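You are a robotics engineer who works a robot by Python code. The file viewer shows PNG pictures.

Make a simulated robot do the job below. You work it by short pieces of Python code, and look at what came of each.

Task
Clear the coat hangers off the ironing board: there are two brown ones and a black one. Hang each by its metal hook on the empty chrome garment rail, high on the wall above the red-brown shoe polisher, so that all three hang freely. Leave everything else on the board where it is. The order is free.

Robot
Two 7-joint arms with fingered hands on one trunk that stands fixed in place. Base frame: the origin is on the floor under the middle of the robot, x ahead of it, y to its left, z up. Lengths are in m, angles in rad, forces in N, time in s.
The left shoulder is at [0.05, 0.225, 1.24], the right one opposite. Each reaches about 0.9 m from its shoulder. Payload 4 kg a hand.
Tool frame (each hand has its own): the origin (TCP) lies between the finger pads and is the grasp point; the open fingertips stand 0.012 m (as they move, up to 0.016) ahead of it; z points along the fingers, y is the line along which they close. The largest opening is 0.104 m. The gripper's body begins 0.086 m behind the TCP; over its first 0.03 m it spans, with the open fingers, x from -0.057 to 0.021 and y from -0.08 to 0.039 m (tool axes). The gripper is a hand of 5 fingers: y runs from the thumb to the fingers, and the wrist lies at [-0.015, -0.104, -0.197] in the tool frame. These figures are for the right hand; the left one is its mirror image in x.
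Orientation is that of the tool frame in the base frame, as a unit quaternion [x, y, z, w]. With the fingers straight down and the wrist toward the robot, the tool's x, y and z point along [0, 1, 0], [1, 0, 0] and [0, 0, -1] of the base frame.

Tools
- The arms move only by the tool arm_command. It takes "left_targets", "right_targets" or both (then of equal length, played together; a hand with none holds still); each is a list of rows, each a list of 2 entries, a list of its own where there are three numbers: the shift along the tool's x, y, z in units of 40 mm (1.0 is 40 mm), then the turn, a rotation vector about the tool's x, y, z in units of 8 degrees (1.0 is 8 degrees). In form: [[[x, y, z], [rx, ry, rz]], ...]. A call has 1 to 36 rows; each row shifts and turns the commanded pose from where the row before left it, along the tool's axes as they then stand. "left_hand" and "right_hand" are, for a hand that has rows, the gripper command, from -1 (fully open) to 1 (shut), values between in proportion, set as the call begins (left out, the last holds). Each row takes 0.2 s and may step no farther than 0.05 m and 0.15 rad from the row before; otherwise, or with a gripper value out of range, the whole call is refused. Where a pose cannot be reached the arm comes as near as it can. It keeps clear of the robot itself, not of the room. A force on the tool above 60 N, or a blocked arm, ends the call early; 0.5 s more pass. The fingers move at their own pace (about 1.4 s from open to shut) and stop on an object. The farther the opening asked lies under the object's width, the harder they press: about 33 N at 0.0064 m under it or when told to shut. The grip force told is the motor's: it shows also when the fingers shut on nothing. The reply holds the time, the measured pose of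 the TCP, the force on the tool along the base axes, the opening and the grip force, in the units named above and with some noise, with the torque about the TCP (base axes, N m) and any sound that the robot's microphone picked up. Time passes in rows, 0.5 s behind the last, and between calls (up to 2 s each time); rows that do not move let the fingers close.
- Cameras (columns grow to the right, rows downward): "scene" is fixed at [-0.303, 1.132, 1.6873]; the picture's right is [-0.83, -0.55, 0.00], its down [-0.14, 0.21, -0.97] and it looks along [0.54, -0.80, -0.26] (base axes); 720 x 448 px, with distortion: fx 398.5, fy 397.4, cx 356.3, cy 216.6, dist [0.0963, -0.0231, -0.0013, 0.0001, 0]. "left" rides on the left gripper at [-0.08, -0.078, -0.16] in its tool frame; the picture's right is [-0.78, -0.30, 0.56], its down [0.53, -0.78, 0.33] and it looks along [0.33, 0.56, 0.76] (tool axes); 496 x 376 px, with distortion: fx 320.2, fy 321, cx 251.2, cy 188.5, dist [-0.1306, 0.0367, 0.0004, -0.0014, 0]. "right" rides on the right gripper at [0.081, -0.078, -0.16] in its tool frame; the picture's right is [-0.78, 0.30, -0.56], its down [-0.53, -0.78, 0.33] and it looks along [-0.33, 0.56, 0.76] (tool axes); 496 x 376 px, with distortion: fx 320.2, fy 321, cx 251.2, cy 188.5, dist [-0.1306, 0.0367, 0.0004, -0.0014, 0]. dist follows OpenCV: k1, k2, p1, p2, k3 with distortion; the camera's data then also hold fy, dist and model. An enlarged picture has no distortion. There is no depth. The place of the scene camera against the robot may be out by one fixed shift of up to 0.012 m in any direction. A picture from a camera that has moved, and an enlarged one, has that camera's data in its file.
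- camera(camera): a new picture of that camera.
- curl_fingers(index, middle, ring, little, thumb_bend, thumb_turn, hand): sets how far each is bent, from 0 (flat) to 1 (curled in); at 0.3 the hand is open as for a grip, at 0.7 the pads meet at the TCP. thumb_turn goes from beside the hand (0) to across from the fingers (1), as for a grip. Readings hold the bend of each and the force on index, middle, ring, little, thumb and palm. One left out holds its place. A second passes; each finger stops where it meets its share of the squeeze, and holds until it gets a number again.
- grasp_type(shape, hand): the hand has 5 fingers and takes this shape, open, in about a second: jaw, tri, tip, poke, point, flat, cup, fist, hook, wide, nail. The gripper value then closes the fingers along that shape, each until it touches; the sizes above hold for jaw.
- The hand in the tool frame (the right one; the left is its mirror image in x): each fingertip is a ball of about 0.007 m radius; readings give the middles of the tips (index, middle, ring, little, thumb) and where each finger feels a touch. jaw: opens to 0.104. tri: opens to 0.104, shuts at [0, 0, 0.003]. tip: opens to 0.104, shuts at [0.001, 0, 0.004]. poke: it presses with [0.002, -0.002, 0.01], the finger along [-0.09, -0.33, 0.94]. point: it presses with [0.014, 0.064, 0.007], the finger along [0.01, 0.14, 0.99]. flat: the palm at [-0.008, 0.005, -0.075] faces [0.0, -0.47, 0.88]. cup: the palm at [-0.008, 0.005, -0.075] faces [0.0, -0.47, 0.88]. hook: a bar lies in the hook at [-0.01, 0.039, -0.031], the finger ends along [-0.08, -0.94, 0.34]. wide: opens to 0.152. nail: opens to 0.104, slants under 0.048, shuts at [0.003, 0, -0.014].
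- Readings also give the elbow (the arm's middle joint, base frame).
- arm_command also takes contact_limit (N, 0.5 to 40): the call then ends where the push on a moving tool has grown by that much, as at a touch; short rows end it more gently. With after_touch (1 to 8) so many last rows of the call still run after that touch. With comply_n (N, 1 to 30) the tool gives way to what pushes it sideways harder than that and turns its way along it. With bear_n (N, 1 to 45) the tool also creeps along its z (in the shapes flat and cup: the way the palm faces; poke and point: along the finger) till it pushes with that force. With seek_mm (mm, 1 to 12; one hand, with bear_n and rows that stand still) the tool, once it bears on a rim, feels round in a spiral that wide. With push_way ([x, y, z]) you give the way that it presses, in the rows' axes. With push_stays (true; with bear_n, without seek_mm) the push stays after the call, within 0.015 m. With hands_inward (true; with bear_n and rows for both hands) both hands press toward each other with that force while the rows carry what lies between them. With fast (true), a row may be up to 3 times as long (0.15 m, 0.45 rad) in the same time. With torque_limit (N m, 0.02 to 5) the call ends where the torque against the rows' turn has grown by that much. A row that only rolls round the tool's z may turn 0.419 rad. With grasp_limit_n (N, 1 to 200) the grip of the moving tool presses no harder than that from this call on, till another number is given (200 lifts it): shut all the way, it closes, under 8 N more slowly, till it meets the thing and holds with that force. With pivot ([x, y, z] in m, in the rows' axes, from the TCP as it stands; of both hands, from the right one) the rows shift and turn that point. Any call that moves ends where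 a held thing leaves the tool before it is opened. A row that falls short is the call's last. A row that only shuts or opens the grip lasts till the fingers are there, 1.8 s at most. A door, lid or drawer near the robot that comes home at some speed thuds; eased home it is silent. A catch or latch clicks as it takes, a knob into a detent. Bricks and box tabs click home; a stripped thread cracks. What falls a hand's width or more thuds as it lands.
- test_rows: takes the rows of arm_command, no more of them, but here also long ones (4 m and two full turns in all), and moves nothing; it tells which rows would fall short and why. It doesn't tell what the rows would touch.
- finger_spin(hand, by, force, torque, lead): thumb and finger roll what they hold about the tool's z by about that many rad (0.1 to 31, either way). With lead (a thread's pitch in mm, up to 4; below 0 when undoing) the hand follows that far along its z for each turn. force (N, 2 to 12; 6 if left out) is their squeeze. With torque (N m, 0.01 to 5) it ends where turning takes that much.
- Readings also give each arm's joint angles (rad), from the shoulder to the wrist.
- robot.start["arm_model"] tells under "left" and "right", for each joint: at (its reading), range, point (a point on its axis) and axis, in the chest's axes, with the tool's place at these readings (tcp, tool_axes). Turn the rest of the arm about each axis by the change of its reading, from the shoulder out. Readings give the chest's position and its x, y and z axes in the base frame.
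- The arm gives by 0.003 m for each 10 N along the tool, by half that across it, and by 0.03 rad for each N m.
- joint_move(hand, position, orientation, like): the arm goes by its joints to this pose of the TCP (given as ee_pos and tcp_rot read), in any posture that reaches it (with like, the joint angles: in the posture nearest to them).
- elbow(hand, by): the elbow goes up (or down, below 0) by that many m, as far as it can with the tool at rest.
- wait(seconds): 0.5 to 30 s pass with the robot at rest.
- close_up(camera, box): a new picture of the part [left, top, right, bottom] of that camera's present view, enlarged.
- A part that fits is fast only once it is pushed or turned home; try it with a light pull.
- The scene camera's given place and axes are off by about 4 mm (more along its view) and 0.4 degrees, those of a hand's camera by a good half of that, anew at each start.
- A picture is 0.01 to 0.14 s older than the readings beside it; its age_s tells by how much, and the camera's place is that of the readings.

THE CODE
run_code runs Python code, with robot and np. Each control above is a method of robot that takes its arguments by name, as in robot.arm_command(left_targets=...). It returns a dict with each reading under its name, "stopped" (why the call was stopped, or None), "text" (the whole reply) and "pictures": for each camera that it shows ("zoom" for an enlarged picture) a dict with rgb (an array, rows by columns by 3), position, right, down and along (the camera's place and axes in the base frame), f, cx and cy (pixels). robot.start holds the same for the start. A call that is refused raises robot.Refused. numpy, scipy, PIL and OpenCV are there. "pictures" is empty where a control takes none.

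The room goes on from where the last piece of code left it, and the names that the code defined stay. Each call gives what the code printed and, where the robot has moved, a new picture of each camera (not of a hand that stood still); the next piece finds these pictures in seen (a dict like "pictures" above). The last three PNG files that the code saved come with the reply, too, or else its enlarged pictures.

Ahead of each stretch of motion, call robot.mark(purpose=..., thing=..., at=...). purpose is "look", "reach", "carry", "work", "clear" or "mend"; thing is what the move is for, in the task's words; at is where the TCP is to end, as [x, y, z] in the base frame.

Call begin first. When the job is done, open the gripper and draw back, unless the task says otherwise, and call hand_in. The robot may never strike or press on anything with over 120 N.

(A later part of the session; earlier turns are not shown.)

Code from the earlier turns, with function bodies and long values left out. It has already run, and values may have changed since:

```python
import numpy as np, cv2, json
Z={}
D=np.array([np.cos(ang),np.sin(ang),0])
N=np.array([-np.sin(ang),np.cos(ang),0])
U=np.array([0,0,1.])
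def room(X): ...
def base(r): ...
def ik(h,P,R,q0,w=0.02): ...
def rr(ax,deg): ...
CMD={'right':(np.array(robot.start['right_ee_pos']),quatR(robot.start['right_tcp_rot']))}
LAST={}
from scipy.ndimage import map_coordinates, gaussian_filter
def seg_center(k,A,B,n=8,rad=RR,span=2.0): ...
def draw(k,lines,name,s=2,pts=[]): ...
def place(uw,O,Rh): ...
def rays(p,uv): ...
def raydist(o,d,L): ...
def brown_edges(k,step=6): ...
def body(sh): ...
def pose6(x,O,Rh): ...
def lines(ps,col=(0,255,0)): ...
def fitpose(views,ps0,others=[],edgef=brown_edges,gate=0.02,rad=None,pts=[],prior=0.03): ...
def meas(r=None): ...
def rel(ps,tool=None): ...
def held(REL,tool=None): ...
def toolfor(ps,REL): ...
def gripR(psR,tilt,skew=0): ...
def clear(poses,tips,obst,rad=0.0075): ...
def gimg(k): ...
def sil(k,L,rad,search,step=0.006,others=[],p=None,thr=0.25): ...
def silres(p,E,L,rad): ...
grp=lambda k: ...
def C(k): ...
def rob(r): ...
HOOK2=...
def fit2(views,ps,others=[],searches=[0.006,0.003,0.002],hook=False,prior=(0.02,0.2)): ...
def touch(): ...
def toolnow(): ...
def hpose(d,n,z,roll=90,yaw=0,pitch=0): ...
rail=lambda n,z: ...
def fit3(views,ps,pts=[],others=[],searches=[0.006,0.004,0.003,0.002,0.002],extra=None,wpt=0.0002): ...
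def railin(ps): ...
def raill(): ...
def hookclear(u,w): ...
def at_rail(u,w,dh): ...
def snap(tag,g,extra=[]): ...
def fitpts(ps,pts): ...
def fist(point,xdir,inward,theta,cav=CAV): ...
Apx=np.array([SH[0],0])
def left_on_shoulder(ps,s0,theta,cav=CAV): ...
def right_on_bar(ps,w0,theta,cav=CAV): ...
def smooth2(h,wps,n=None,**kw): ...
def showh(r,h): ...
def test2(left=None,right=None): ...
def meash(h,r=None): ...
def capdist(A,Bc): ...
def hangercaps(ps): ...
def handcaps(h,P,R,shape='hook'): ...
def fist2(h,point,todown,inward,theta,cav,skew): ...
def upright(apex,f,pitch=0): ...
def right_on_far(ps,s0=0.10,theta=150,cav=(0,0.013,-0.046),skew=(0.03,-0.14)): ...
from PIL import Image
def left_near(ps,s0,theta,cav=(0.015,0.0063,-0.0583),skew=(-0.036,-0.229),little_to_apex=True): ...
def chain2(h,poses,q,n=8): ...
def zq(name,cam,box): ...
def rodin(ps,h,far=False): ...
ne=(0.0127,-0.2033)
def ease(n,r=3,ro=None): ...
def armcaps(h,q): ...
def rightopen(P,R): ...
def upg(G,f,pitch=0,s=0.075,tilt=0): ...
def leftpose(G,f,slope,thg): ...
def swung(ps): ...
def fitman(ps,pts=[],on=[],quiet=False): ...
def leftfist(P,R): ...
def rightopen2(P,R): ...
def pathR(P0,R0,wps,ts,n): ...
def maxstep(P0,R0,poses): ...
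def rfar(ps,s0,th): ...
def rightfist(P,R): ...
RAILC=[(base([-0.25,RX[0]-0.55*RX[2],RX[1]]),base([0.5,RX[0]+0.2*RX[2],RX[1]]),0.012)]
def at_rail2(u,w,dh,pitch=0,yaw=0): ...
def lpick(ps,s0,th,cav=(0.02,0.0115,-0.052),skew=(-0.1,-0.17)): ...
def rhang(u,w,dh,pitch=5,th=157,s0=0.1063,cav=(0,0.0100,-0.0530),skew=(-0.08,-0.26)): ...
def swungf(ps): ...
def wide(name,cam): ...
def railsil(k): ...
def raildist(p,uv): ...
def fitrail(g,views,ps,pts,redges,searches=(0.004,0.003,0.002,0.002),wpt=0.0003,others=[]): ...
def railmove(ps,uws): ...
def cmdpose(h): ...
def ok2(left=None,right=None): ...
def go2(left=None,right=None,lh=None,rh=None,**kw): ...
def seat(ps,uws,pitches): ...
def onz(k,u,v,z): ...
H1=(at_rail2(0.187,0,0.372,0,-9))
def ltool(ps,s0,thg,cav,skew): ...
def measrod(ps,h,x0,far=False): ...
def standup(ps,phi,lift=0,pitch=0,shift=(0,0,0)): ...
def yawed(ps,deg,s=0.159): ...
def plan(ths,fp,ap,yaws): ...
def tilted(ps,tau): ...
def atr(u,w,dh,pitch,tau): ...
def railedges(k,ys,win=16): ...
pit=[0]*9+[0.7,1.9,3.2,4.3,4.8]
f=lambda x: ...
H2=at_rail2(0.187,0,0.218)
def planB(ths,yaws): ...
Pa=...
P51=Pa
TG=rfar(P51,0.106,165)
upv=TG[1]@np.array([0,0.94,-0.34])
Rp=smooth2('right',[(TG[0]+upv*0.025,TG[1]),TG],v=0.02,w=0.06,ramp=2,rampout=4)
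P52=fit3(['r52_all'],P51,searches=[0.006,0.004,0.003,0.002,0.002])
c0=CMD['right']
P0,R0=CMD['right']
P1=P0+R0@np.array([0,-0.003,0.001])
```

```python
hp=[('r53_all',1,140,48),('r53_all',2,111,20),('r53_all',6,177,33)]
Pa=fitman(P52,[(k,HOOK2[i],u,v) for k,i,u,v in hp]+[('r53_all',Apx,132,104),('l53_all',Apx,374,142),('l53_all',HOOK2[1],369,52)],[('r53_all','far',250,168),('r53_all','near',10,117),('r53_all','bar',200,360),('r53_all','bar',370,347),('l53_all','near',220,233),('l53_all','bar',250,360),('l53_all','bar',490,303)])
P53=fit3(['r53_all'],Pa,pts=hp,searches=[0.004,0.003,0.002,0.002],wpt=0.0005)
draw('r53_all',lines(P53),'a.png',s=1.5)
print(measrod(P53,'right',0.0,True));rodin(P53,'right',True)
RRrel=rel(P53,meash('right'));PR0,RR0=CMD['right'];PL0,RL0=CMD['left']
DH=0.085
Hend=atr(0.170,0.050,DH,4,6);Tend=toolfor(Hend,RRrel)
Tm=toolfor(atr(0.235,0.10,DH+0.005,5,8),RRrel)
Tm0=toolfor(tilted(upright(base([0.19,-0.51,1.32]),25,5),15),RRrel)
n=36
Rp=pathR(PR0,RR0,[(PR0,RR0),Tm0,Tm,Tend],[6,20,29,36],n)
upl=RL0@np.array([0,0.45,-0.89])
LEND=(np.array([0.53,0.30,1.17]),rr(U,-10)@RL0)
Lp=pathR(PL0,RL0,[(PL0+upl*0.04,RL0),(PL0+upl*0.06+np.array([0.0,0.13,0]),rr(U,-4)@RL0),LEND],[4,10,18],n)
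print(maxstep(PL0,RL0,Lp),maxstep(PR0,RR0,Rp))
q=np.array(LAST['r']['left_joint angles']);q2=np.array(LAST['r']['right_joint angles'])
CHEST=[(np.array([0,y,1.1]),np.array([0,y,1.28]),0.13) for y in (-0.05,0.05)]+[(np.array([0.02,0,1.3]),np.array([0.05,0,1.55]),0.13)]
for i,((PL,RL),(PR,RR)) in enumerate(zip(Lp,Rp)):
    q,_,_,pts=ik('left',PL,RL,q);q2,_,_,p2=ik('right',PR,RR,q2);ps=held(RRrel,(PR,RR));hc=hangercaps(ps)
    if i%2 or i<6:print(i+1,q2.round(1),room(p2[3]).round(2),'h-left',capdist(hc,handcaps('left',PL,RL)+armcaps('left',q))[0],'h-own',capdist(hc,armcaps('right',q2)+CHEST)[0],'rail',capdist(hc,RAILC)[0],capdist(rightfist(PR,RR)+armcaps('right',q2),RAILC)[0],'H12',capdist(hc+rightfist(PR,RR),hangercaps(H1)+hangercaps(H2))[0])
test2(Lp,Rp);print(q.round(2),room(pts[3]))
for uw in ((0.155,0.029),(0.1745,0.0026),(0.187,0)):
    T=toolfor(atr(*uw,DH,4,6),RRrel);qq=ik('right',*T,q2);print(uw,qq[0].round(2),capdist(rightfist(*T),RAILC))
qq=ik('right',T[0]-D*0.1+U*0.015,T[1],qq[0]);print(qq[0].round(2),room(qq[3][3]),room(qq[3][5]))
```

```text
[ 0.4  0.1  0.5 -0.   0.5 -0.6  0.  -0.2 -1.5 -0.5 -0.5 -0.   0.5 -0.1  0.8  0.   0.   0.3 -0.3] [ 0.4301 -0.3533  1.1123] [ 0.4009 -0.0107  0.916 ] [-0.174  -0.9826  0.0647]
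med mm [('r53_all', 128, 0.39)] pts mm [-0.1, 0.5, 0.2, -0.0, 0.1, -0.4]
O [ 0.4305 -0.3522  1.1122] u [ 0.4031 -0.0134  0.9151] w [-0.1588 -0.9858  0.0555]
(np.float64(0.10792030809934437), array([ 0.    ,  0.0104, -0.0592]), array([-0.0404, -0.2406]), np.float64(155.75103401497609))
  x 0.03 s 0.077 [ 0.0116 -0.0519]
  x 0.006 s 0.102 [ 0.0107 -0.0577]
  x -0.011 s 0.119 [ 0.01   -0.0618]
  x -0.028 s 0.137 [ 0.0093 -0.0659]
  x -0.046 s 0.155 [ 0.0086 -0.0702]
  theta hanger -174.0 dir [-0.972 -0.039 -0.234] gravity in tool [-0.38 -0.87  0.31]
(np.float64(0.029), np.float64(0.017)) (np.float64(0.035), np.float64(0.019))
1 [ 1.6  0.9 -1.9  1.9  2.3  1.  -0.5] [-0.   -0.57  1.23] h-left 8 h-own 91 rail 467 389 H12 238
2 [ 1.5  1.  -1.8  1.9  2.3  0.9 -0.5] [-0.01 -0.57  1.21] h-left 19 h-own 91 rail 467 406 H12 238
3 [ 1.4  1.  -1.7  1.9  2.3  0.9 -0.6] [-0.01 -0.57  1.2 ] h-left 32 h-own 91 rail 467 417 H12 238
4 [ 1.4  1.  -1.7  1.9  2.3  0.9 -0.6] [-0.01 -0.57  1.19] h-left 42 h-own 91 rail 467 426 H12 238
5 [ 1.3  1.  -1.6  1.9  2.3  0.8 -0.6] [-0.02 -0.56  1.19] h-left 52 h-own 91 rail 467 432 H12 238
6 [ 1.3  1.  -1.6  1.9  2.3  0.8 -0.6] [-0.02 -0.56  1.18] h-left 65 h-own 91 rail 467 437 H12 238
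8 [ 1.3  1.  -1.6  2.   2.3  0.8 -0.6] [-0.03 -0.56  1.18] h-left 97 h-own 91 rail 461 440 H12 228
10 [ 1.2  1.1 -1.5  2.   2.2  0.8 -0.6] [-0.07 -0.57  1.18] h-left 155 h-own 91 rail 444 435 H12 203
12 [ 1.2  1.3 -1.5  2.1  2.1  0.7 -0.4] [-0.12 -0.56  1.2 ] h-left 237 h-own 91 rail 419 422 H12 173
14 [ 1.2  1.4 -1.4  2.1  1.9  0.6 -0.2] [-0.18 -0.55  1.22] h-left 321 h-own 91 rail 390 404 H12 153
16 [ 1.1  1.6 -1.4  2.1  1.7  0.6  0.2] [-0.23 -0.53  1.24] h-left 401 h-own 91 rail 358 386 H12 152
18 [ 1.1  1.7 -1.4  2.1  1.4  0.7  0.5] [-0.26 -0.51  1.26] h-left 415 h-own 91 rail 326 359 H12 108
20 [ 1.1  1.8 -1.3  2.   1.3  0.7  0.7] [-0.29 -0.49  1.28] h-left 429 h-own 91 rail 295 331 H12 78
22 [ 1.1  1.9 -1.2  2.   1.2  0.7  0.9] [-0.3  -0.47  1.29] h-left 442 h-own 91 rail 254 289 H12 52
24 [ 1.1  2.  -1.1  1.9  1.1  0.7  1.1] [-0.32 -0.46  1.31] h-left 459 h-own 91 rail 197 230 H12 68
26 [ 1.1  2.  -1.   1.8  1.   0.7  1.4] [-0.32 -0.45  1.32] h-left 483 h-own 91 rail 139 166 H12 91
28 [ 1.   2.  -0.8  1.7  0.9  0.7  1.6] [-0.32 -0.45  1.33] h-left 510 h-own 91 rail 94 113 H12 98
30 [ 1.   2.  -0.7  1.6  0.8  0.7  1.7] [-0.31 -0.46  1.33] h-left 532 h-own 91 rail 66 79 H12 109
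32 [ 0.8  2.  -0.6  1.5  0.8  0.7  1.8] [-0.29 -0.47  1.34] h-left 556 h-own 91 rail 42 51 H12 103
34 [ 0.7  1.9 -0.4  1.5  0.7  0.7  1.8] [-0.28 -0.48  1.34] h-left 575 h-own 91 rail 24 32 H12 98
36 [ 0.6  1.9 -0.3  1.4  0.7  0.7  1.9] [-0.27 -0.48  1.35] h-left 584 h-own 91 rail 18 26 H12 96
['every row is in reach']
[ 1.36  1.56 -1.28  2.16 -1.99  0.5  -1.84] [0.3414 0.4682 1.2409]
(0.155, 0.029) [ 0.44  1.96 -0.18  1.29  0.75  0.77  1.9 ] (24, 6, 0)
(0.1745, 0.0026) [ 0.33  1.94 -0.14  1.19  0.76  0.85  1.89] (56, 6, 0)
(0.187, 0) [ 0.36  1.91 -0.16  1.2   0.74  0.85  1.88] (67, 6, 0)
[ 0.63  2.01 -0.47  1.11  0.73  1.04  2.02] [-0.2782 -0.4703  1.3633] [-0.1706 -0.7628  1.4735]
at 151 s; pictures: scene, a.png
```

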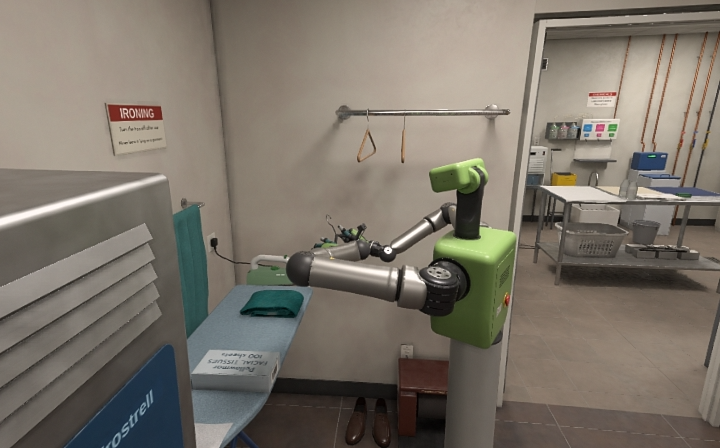

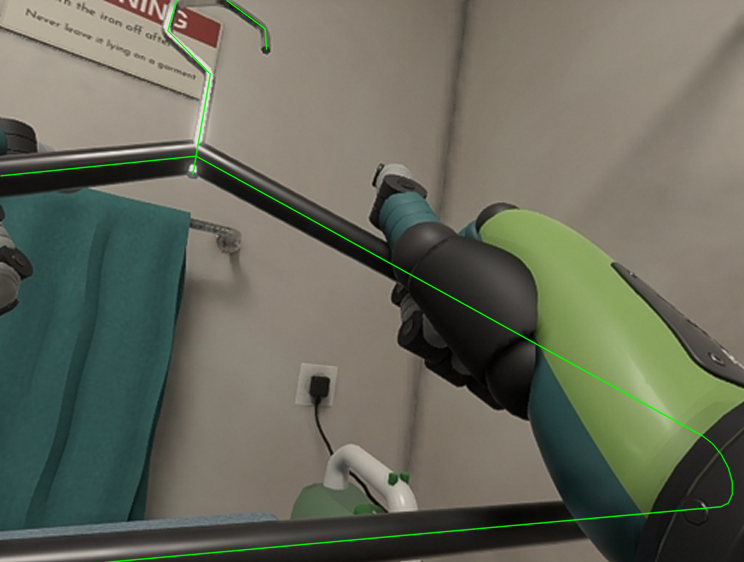

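```python
Tm0=toolfor(tilted(upright(base([0.165,-0.515,1.305]),25,5),15),RRrel)
Rp=pathR(PR0,RR0,[(PR0,RR0),Tm0,Tm,Tend],[5,20,29,36],n)
cl=[capdist(hangercaps(held(RRrel,p))+rightfist(*p),hangercaps(H1)+hangercaps(H2))[0] for p in Rp];cl2=[capdist(hangercaps(held(RRrel,b)),handcaps('left',*a))[0] for a,b in zip(Lp,Rp)]
print(min(cl),cl2[:10],maxstep(PR0,RR0,Rp));assert min(cl)>65
robot.mark(purpose='carry',thing='black hanger to the garment rail',at=Tend[0].tolist())
r=go2(left=Lp,right=Rp)
zq('r54_all','right',[0,0,496,376]);zq('s54_all','scene',[385,98,497,168]);zq('r54_hook','right',[80,0,280,150])
Hg=held(RRrel,meash('right'))
for k in ('s54_all','r54_hook'): draw(k,lines(Hg)+railsil(k),k+'_d.png',s=2 if k[0]=='r' else 1.5)
railedges('r54_hook',(6,60,120,200,260,295))
```

```text
71 [8, 19, 32, 42, 52, 66, 80, 103, 135, 171] (np.float64(0.037), np.float64(0.019))
left t 158.5 stopped None tcp(room) [0.6105 0.0066 1.1711] F [-0.3 -0.4  0.1] tq [-0.02  0.02  0.05] gap 0.04 grip 0.0 lag [ 1.5 -1.   1.1] 0.3
  q [1.881, 1.555, -1.805, 2.155, -1.993, 0.492, -1.84] elbow [0.0745, 0.5757, 1.2435] bend [0.59, 0.53, 0.58, 0.68, 0.74, 0.13] ff [0.0, 0.1, 0.0, 0.0, 0.0, 0.0]
  tips [[-0.008, 0.0328, -0.0162], [0.0102, 0.0373, -0.0112], [0.029, 0.0315, -0.0155], [0.0467, 0.0209, -0.03], [-0.0497, 0.0478, -0.0418]]
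   []
right t 158.5 stopped None tcp(room) [ 0.1313 -0.6888  1.5717] F [ 0.7  0.1 -0.6] tq [-0.01 -0.04 -0.03] gap 0.0003 grip 20.2 lag [ 1.1 -1.   0.7] 0.5
  q [1.002, 1.686, -0.358, 1.417, 0.073, 0.588, 2.297] elbow [0.0316, -0.5707, 1.2758] bend [1.0, 1.0, 1.0, 1.0, 0.82, 0.13] ff [3.4, 0.6, 3.0, 3.5, 0.2, 1.5]
  tips [[0.0085, -0.0012, -0.0655], [-0.0097, -0.0031, -0.068], [-0.0277, -0.0048, -0.074], [-0.0444, -0.0029, -0.0666], [0.0405, 0.0526, -0.0433]]
   ['right_touch: [[0.007, 0.0021, -0.0594], [-0.0105, 0.0013, -0.0641], [-0.0279, 0.0125, -0.0649], [-0.0439, 0.0014, -0.0696], -]']
6 [(339, [(336, np.float64(1.8)), (351, np.float64(11.9))]), (462, [(461, np.float64(24.8))])]
60 [(324, [(323, np.float64(1.9)), (330, np.float64(5.6)), (336, np.float64(9.6))]), (438, [(436, np.float64(22.1))])]
120 [(307, [(314, np.float64(9.1))]), (411, [(409, np.float64(25.2))])]
200 [(284, [(280, np.float64(14.7)), (287, np.float64(11.9)), (295, np.float64(2.4))]), (376, [(373, np.float64(24.0)), (389, np.float64(2.9))])]
260 [(267, [(263, np.float64(2.9)), (268, np.float64(10.4)), (273, np.float64(5.8)), (281, np.float64(1.8))]), (349, [(339, np.float64(8.3)), (346, np.float64(18.7))])]
295 [(257, [(253, np.float64(7.2)), (259, np.float64(7.7)), (270, np.float64(2.0))]), (333, [(319, np.float64(3.6)), (324, np.float64(6.2)), (330, np.float64(17.4))])]
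at 158 s; pictures: scene, right, left, r54_hook.png, s54_all_d.png, r54_hook_d.png
```

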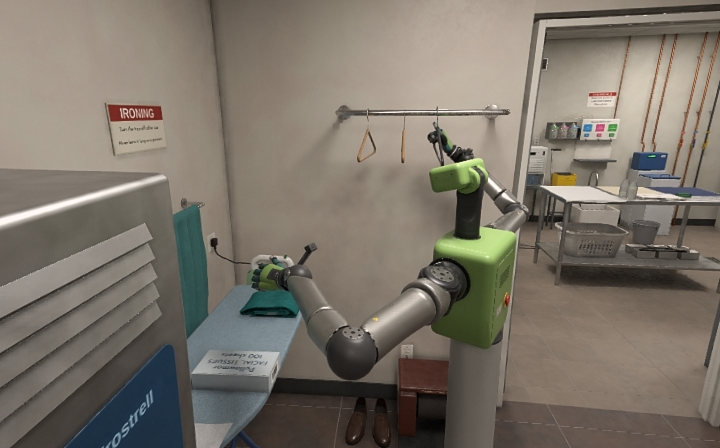

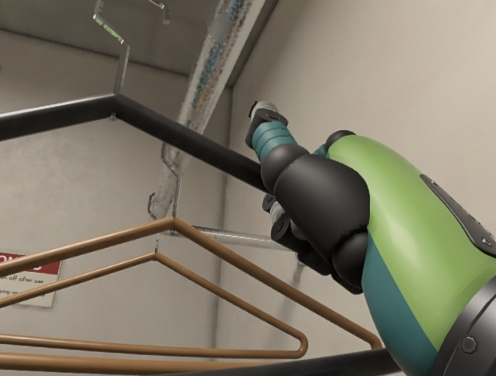

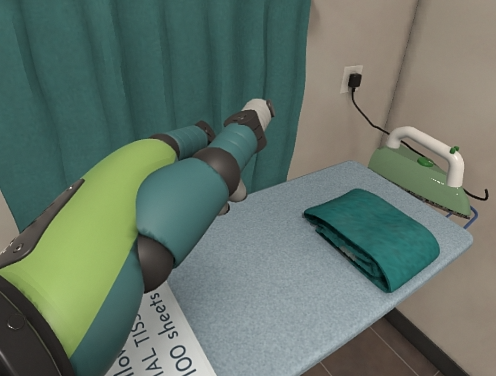

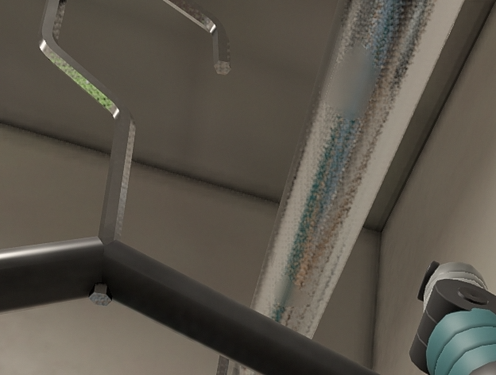

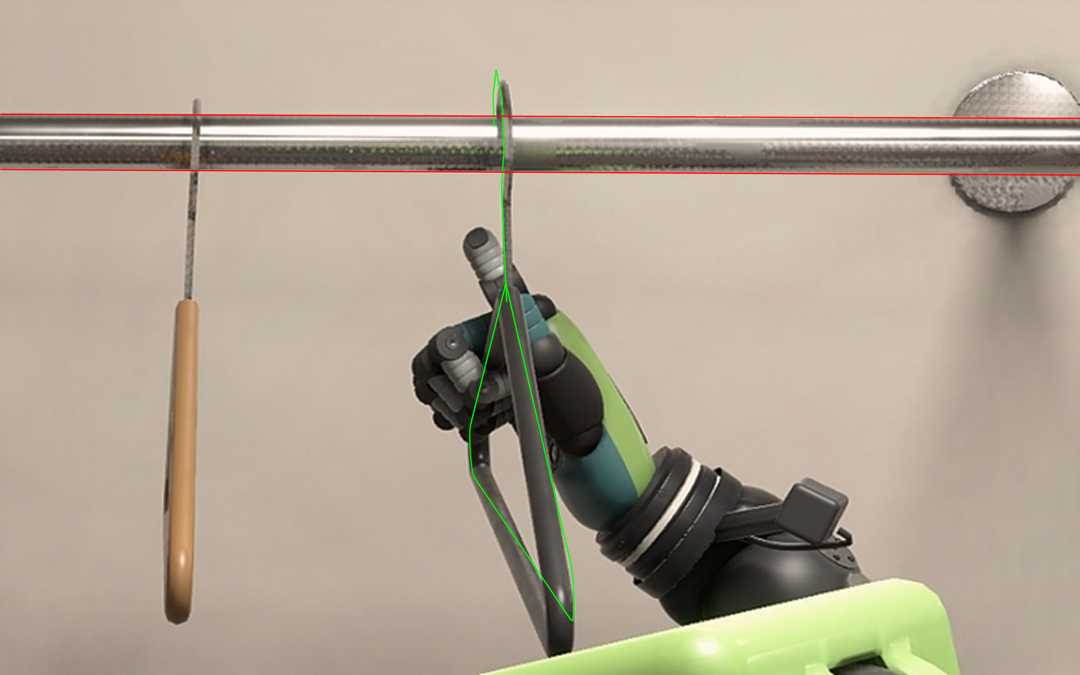

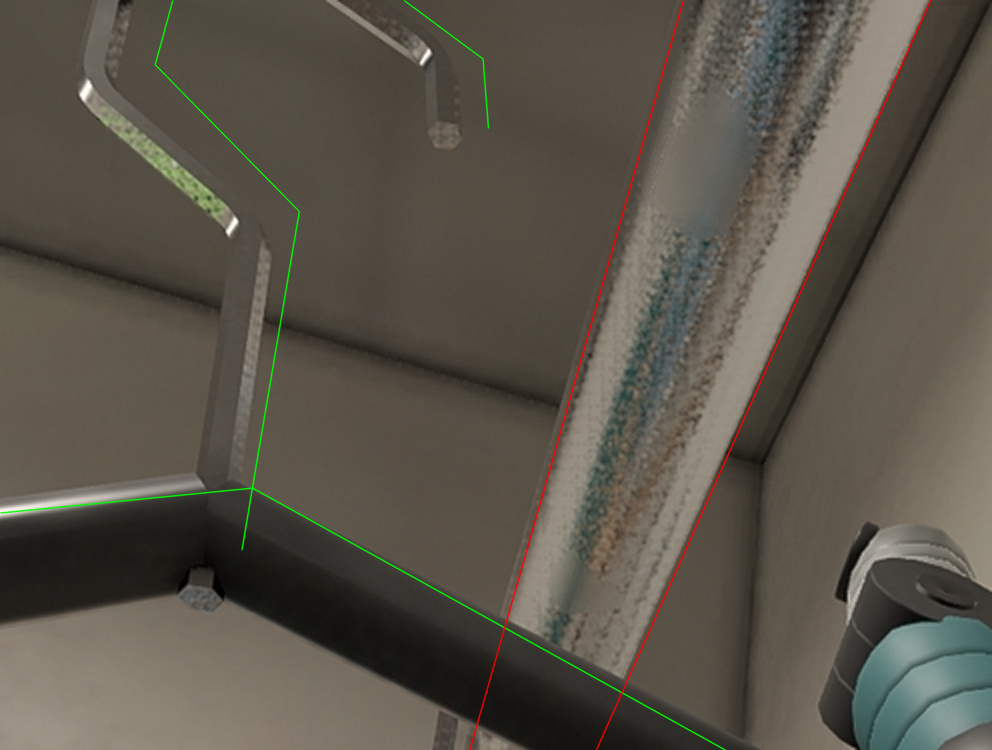

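```python
re={'r54_hook':[(336,6),(321,60),(280,200),(263,260),(253,295),(461,6),(436,60),(409,120),(373,200),(346,260),(330,295)]}
hp=[('r54_hook',1,125,115),('r54_hook',2,49,42),('r54_hook',6,222,67),('r54_hook',5,219,30),('s54_all',4,336,56)]
Pa=fitman(Hg,[(k,HOOK2[i],u,v) for k,i,u,v in hp]+[('r54_hook',Apx,105,270),('s54_all',ne,374,420)],[('r54_all','far',230,160),('r54_all','near',10,126),('r54_all','bar',330,358),('s54_all','bar',345,370)])
P54=fitrail('r54',['r54_all','s54_all','r54_hook'],Pa,hp,re,others=[H1,H2])
for k in ('s54_all','r54_hook','r54_all'): draw(k,lines(P54)+railsil(k),k+'_d.png',s=1.5)
rodin(P54,'right',True)
```

```text
[ 0.1 -0.1 -0.1 -0.2  0.1 -0.3 -0.1 -0.3 -0.5  0.2  0.3 -0.8  0.  -0.1 -0.5 -0.5 -0.1  0.2] [ 0.0674 -0.6151  1.5016] [0.0968 0.0986 0.9904] [-0.0216 -0.9946  0.1011]
cam corr [ 1.8  4.9 -2.5  0.6 -0.6 -0.6] sil mm [('r54_all', 104, 0.44), ('s54_all', 161, 0.33), ('r54_hook', 19, 0.2)] rail mm [[0.1, -0.0, 0.2, 0.2, 0.1, 0.2, 0.1, 0.1, 0.1, 0.1, -0.0]]
pts mm [[0.1, 0.3], [-0.2, -0.2], [0.1, -0.1], [-0.1, -0.1], [-0.1, -0.1]]
O [ 0.0684 -0.6152  1.5018] u [0.0871 0.0942 0.9917] w [-0.0196 -0.9952  0.0963] rail in hanger [0.173  0.0519]
  x 0.03 s 0.074 [ 0.0089 -0.0521]
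  x 0.006 s 0.098 [ 0.0085 -0.0583]
  x -0.011 s 0.116 [ 0.0083 -0.0627]
  x -0.028 s 0.133 [ 0.008 -0.067]
  x -0.046 s 0.152 [ 0.0077 -0.0716]
  theta hanger -174.8 dir [-0.968 -0.015 -0.249] gravity in tool [-0.32 -0.95  0.02]
at 158 s; pictures: s54_all_d.png, r54_hook_d.png, r54_all_d.png
```

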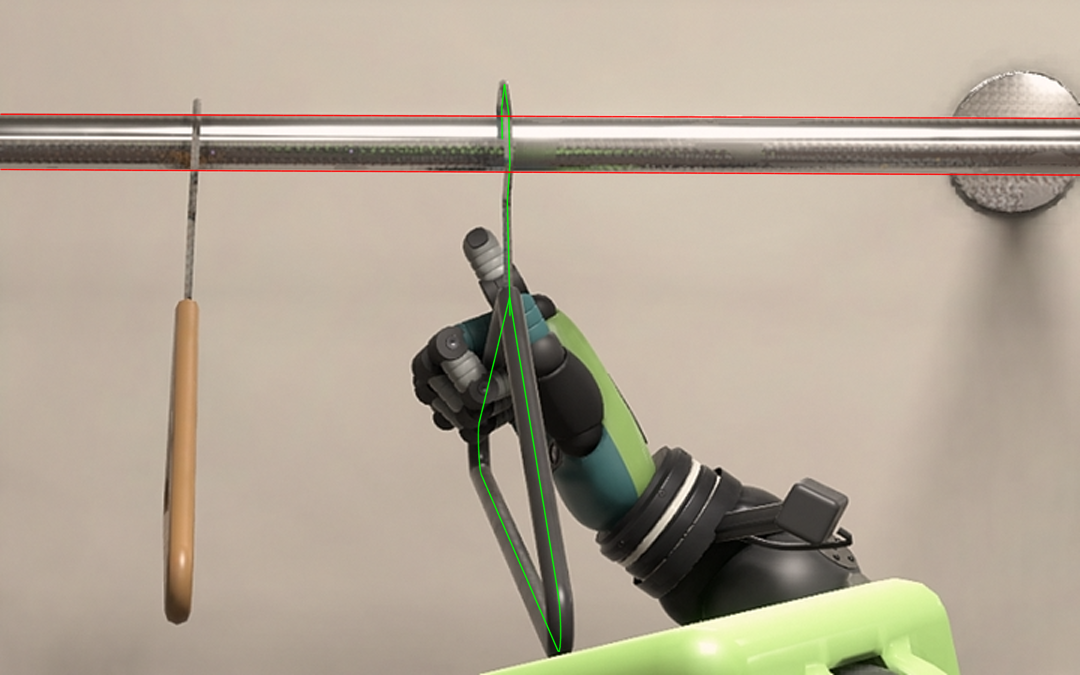

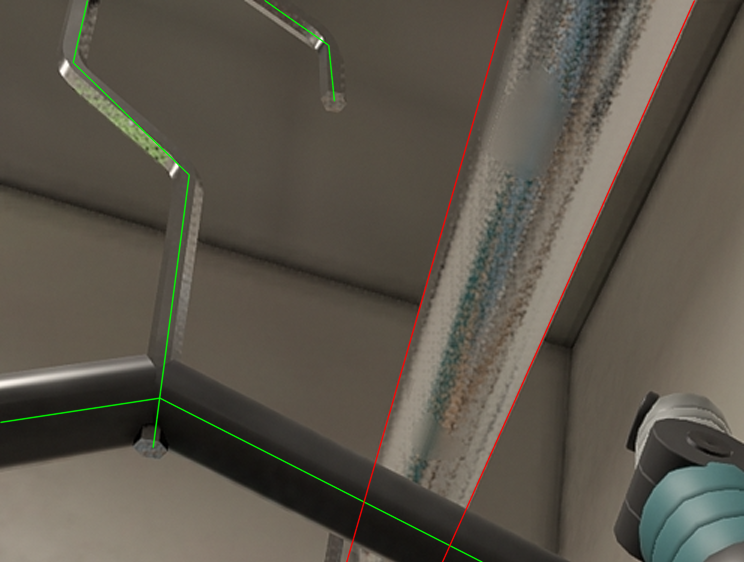

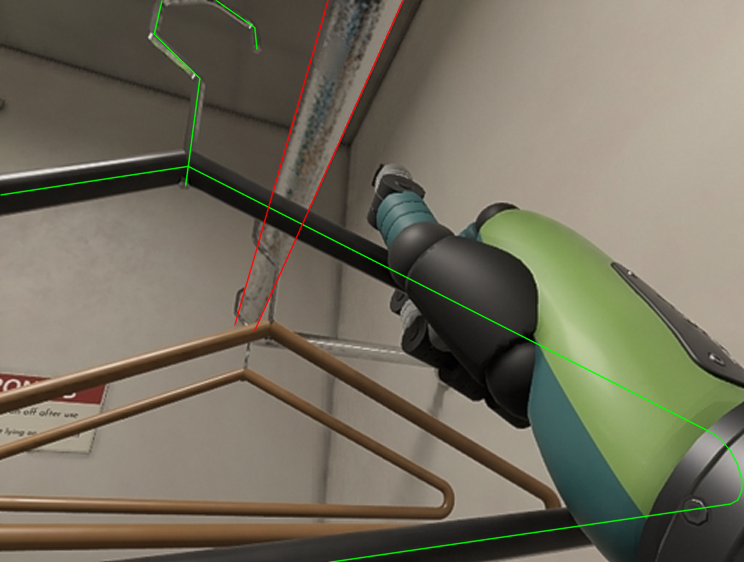

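```python
path=[(0.170,0.048),(0.164,0.041),(0.1585,0.0325),(0.1565,0.0245),(0.158,0.0185),(0.161,0.0148),(0.1642,0.0116),(0.1675,0.0084),(0.171,0.0053),(0.175,0.0024),(0.179,0.0008),(0.183,0.0002),(0.186,0),(0.1875,0)]
Rp=seat(P54,path,pit)
robot.mark(purpose='carry',thing='black hanger: hook onto the garment rail',at=Rp[-1][0].tolist())
r=go2(right=Rp,contact_limit=4)
zq('r55_all','right',[0,0,496,376]);zq('s55_all','scene',[385,98,497,168]);zq('r55_hook','right',[20,0,220,150])
```

```text
left t 162.3 stopped None tcp(room) [0.6105 0.0065 1.1711] F [-0.   0.6 -0.6] tq [-0.03 -0.01 -0.01] gap 0.04 grip 0.1 lag [ 1.6 -1.1  1.1] 0.3
  q [1.881, 1.555, -1.805, 2.155, -1.993, 0.492, -1.84] elbow [0.0745, 0.5757, 1.2435] bend [0.59, 0.53, 0.58, 0.68, 0.74, 0.13] ff [0.1, 0.0, 0.1, 0.0, 0.0, 0.1]
  tips [[-0.008, 0.0328, -0.0162], [0.0102, 0.0373, -0.0112], [0.029, 0.0315, -0.0155], [0.0467, 0.0209, -0.03], [-0.0497, 0.0478, -0.0418]]
   []
right t 162.3 stopped None tcp(room) [ 0.1315 -0.7303  1.5548] F [-1.  -0.5  1.3] tq [0.02 0.01 0.03] gap 0.0003 grip 20.4 lag [1.2 0.5 0.3] 0.5
  q [0.524, 1.532, 0.243, 1.299, -0.257, 0.646, 2.538] elbow [0.0719, -0.5759, 1.2442] bend [1.0, 1.0, 1.0, 1.0, 0.82, 0.13] ff [3.1, 0.3, 2.8, 3.6, 0.4, 1.2]
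  tips [[0.0085, -0.0012, -0.0655], [-0.0097, -0.0031, -0.068], [-0.0277, -0.0048, -0.074], [-0.0444, -0.0029, -0.0666], [0.0405, 0.0526, -0.0433]]
   ['right_touch: [[0.007, 0.0032, -0.0603], [-0.0113, 0.0028, -0.0655], [-0.0282, 0.0121, -0.0635], [-0.0436, 0.0007, -0.0689], [0.0325, 0.0107, -0.0559]]']
at 162 s; pictures: scene, right, r55_all.png, s55_all.png, r55_hook.png
```

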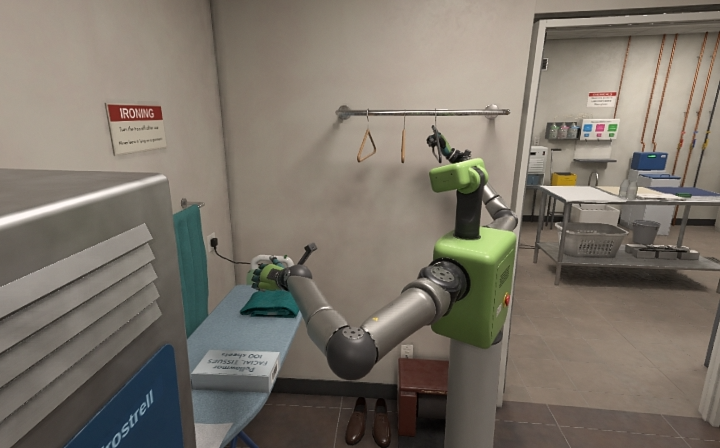

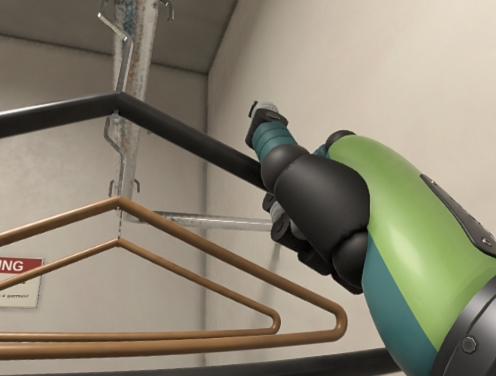

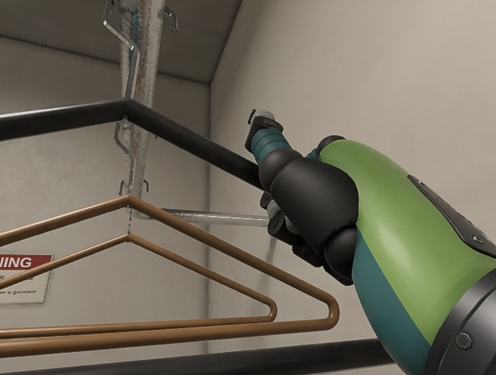

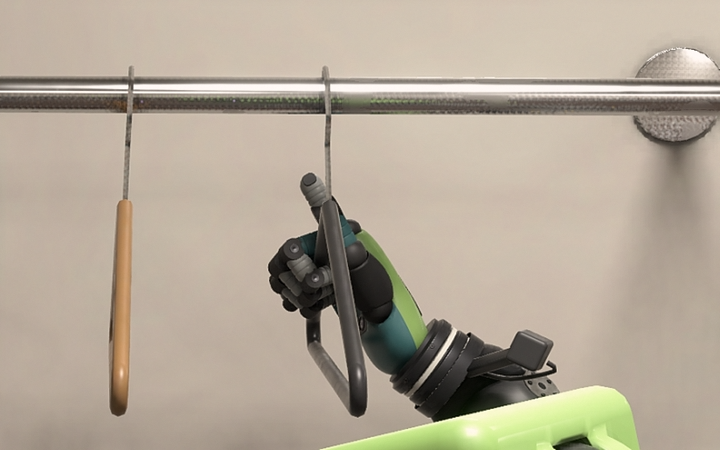

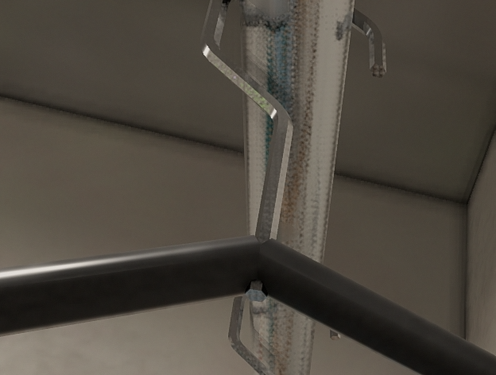

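```python
PR0,RR0=CMD['right'];H3=at_rail2(0.187,0,0.085);upv=RR0@np.array([0,1,-0.05]);n=24
REND=(base([0.08,-0.66,1.30]),rr(N,20)@RR0)
Rp=pathR(PR0,RR0,[(PR0,RR0),(PR0+upv*0.014-D*0.012,RR0),(PR0+upv*0.014-D*0.095,RR0),(base([0.03,-0.70,1.43]),rr(N,8)@RR0),REND],[4,7,12,18,24],n)
q2=np.array(LAST['r']['right_joint angles']);o=[]
for p in Rp:
    q2,_,_,pts=ik('right',*p,q2);o.append((capdist(hangercaps(H3)+hangercaps(H2),handcaps('right',*p)+armcaps('right',q2))[0],capdist(RAILC,handcaps('right',*p))[0],round(room(pts[5])[1],2)))
print(o,maxstep(PR0,RR0,Rp),q2.round(2),'hand axis',room(REND[1]@np.array([0,0.6,0.8])));assert min(x[0] for x in o[10:])>30
robot.mark(purpose='clear',thing='black hanger: let go on the rail and draw back',at=REND[0].tolist())
r=go2(right=Rp,rh=-1.0)
zq('s56_all','scene',[325,92,525,185])
```

```text
[(6, 74, np.float64(-0.75)), (6, 74, np.float64(-0.75)), (6, 74, np.float64(-0.75)), (6, 74, np.float64(-0.75)), (8, 74, np.float64(-0.75)), (14, 74, np.float64(-0.75)), (19, 72, np.float64(-0.75)), (17, 69, np.float64(-0.75)), (21, 65, np.float64(-0.76)), (32, 66, np.float64(-0.76)), (45, 69, np.float64(-0.75)), (53, 72, np.float64(-0.75)), (53, 75, np.float64(-0.75)), (48, 83, np.float64(-0.74)), (49, 98, np.float64(-0.74)), (52, 120, np.float64(-0.73)), (46, 143, np.float64(-0.72)), (44, 164, np.float64(-0.72)), (50, 184, np.float64(-0.71)), (61, 209, np.float64(-0.7)), (74, 234, np.float64(-0.69)), (86, 258, np.float64(-0.68)), (98, 275, np.float64(-0.68)), (103, 282, np.float64(-0.68))] (np.float64(0.032), np.float64(0.047)) [-0.71  1.02  1.3   1.77 -0.55  0.82  2.57] hand axis [ 0.9719 -0.0605  0.2277]
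left t 168.1 stopped None tcp(room) [0.6105 0.0067 1.171 ] F [-1.4  0.4  0.2] tq [ 0.04 -0.02  0.01] gap 0.04 grip 0.0 lag [ 1.6 -0.9  1. ] 0.3
  q [1.881, 1.555, -1.805, 2.155, -1.993, 0.492, -1.84] elbow [0.0745, 0.5757, 1.2435] bend [0.59, 0.53, 0.58, 0.68, 0.74, 0.13] ff [0.0, 0.0, 0.0, 0.1, 0.0, 0.0]
  tips [[-0.008, 0.0328, -0.0162], [0.0102, 0.0373, -0.0112], [0.029, 0.0315, -0.0155], [0.0467, 0.0209, -0.03], [-0.0497, 0.0478, -0.0418]]
   []
right t 168.1 stopped None tcp(room) [ 0.0806 -0.6572  1.3002] F [ 0.4 -0.2 -0.2] tq [-0.02 -0.04 -0.01] gap 0.0399 grip 0.1 lag [0.6 2.8 0.2] 0.4
  q [0.073, 0.822, 1.115, 1.782, -1.19, 1.232, 2.979] elbow [0.075, -0.4931, 1.0153] bend [0.59, 0.53, 0.58, 0.68, 0.76, 0.13] ff [0.0, 0.1, 0.0, 0.0, 0.1, 0.1]
  tips [[0.0079, 0.0334, -0.016], [-0.0098, 0.0375, -0.0094], [-0.0283, 0.0314, -0.0158], [-0.0456, 0.0211, -0.0316], [0.0496, 0.0477, -0.0421]]
   []
at 168 s; pictures: scene, right, s56_all.png
```

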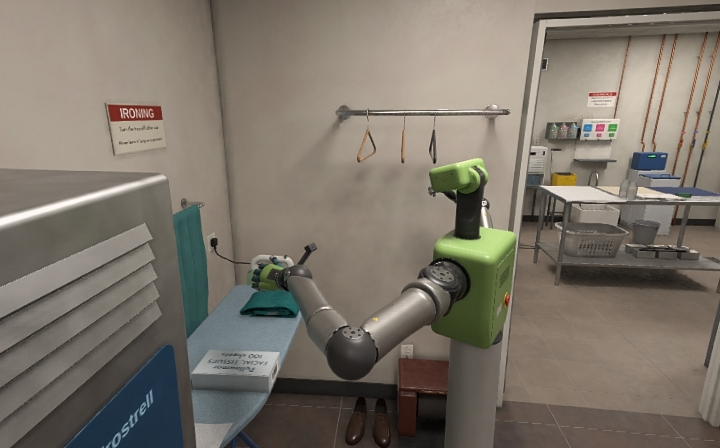

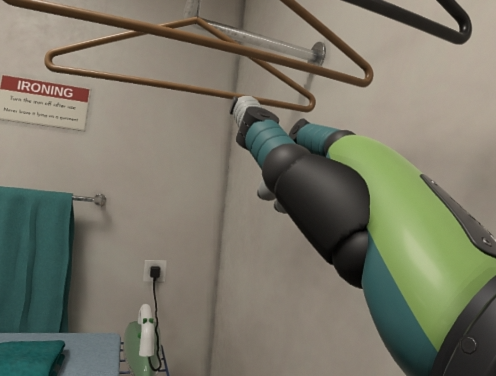

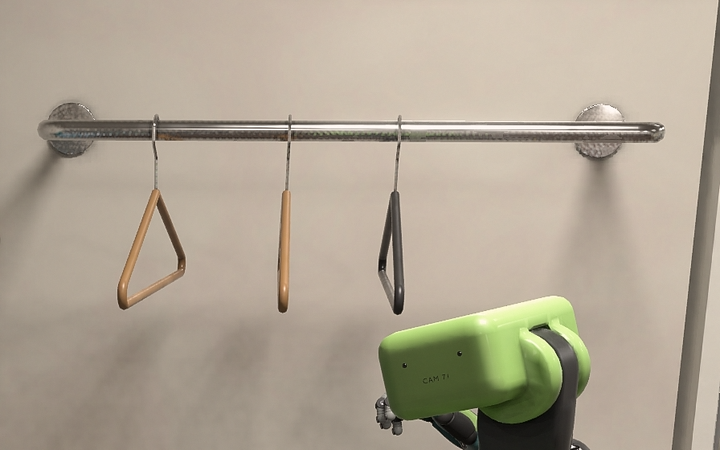

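```python
zq('s57_all','scene',[345,98,457,168]);zq('s58_all','scene',[345,98,457,168])
a=Z['s57_all']['rgb'].astype(float);b=Z['s58_all']['rgb'].astype(float)
print('change between two pictures',np.percentile(np.abs(gaussian_filter((a-b).mean(2),1.5)),99.9))
now=robot.camera(camera='scene')['pictures']['scene']['rgb'];st=robot.start['pictures']['scene']['rgb']
crop=lambda im:np.asarray(Image.fromarray(np.asarray(im)[235:448,170:340].astype(np.uint8)).resize((680,852),Image.BICUBIC))
Image.fromarray(np.concatenate([crop(st),crop(now)],1)).save('cmp.png')
for h,(k,o) in zip((H1,H2,H3),(('brown 1',[H2,H3]),('brown 2',[H1,H3]),('black',[H1,H2]))):
    print(k,'gap to the others (mm)',capdist(hangercaps(h),hangercaps(o[0])+hangercaps(o[1]))[0])
```

```text
change between two pictures 0.7711734443279635
brown 1 gap to the others (mm) 112
brown 2 gap to the others (mm) 112
black gap to the others (mm) 122
at 168 s; pictures: s57_all.png, s58_all.png, cmp.png
```

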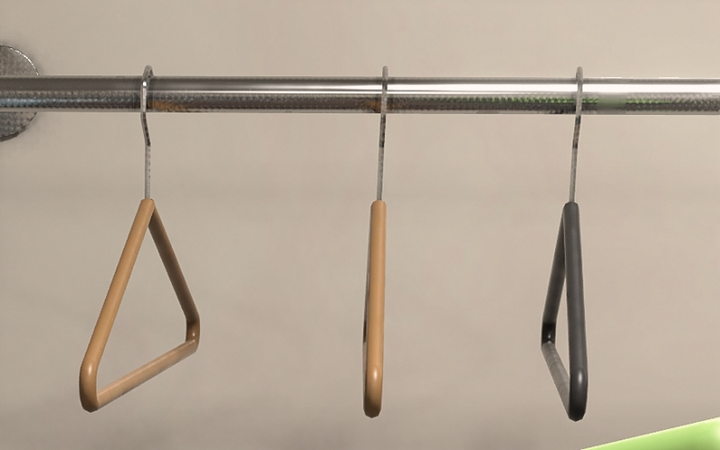

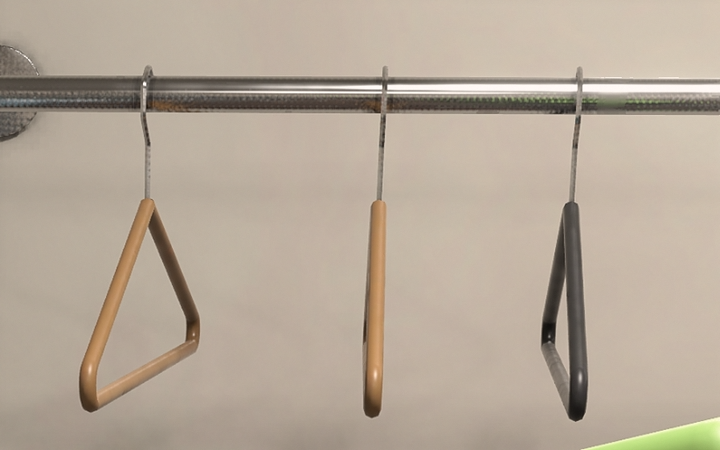

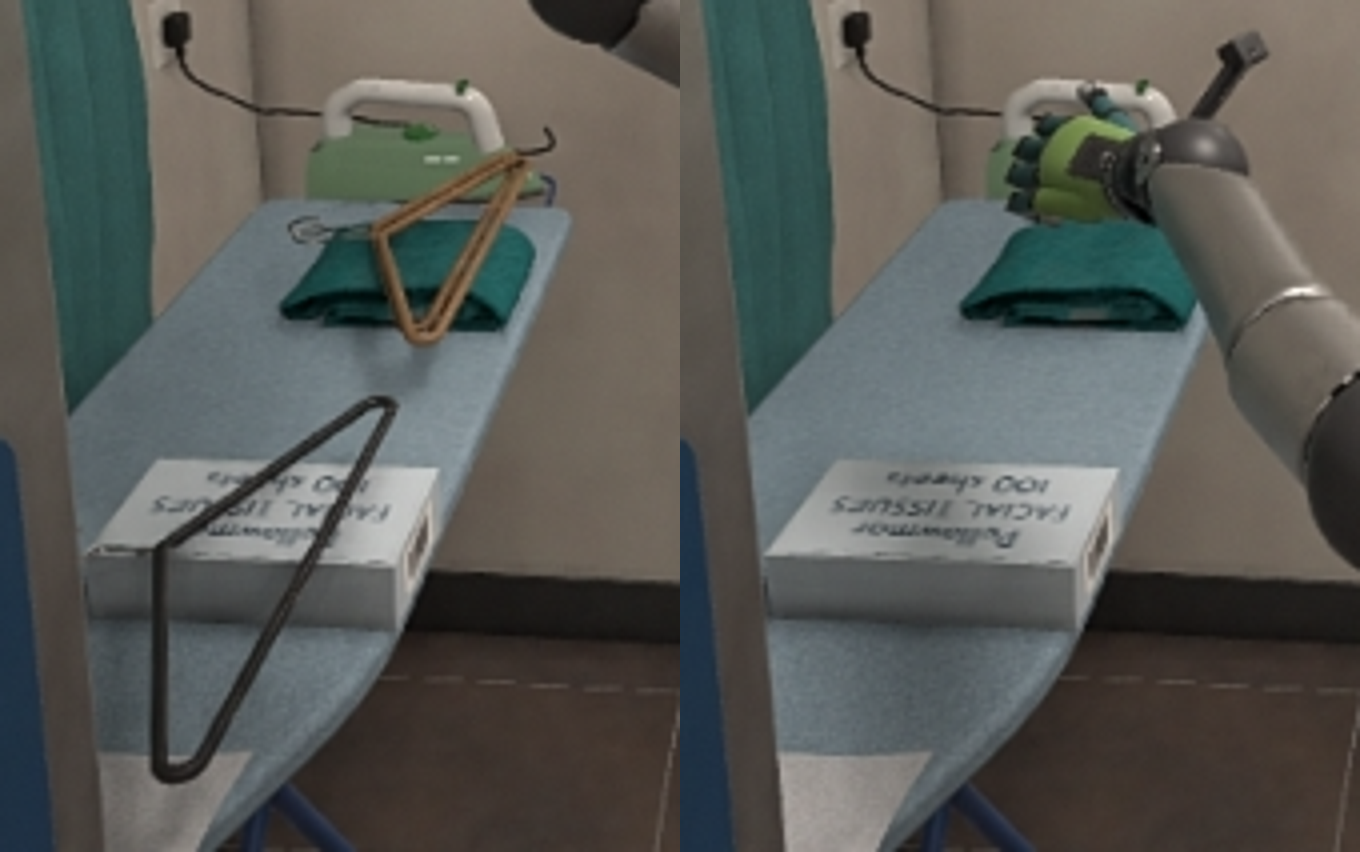

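Request:
hand_in()

```text
Handed in.
```

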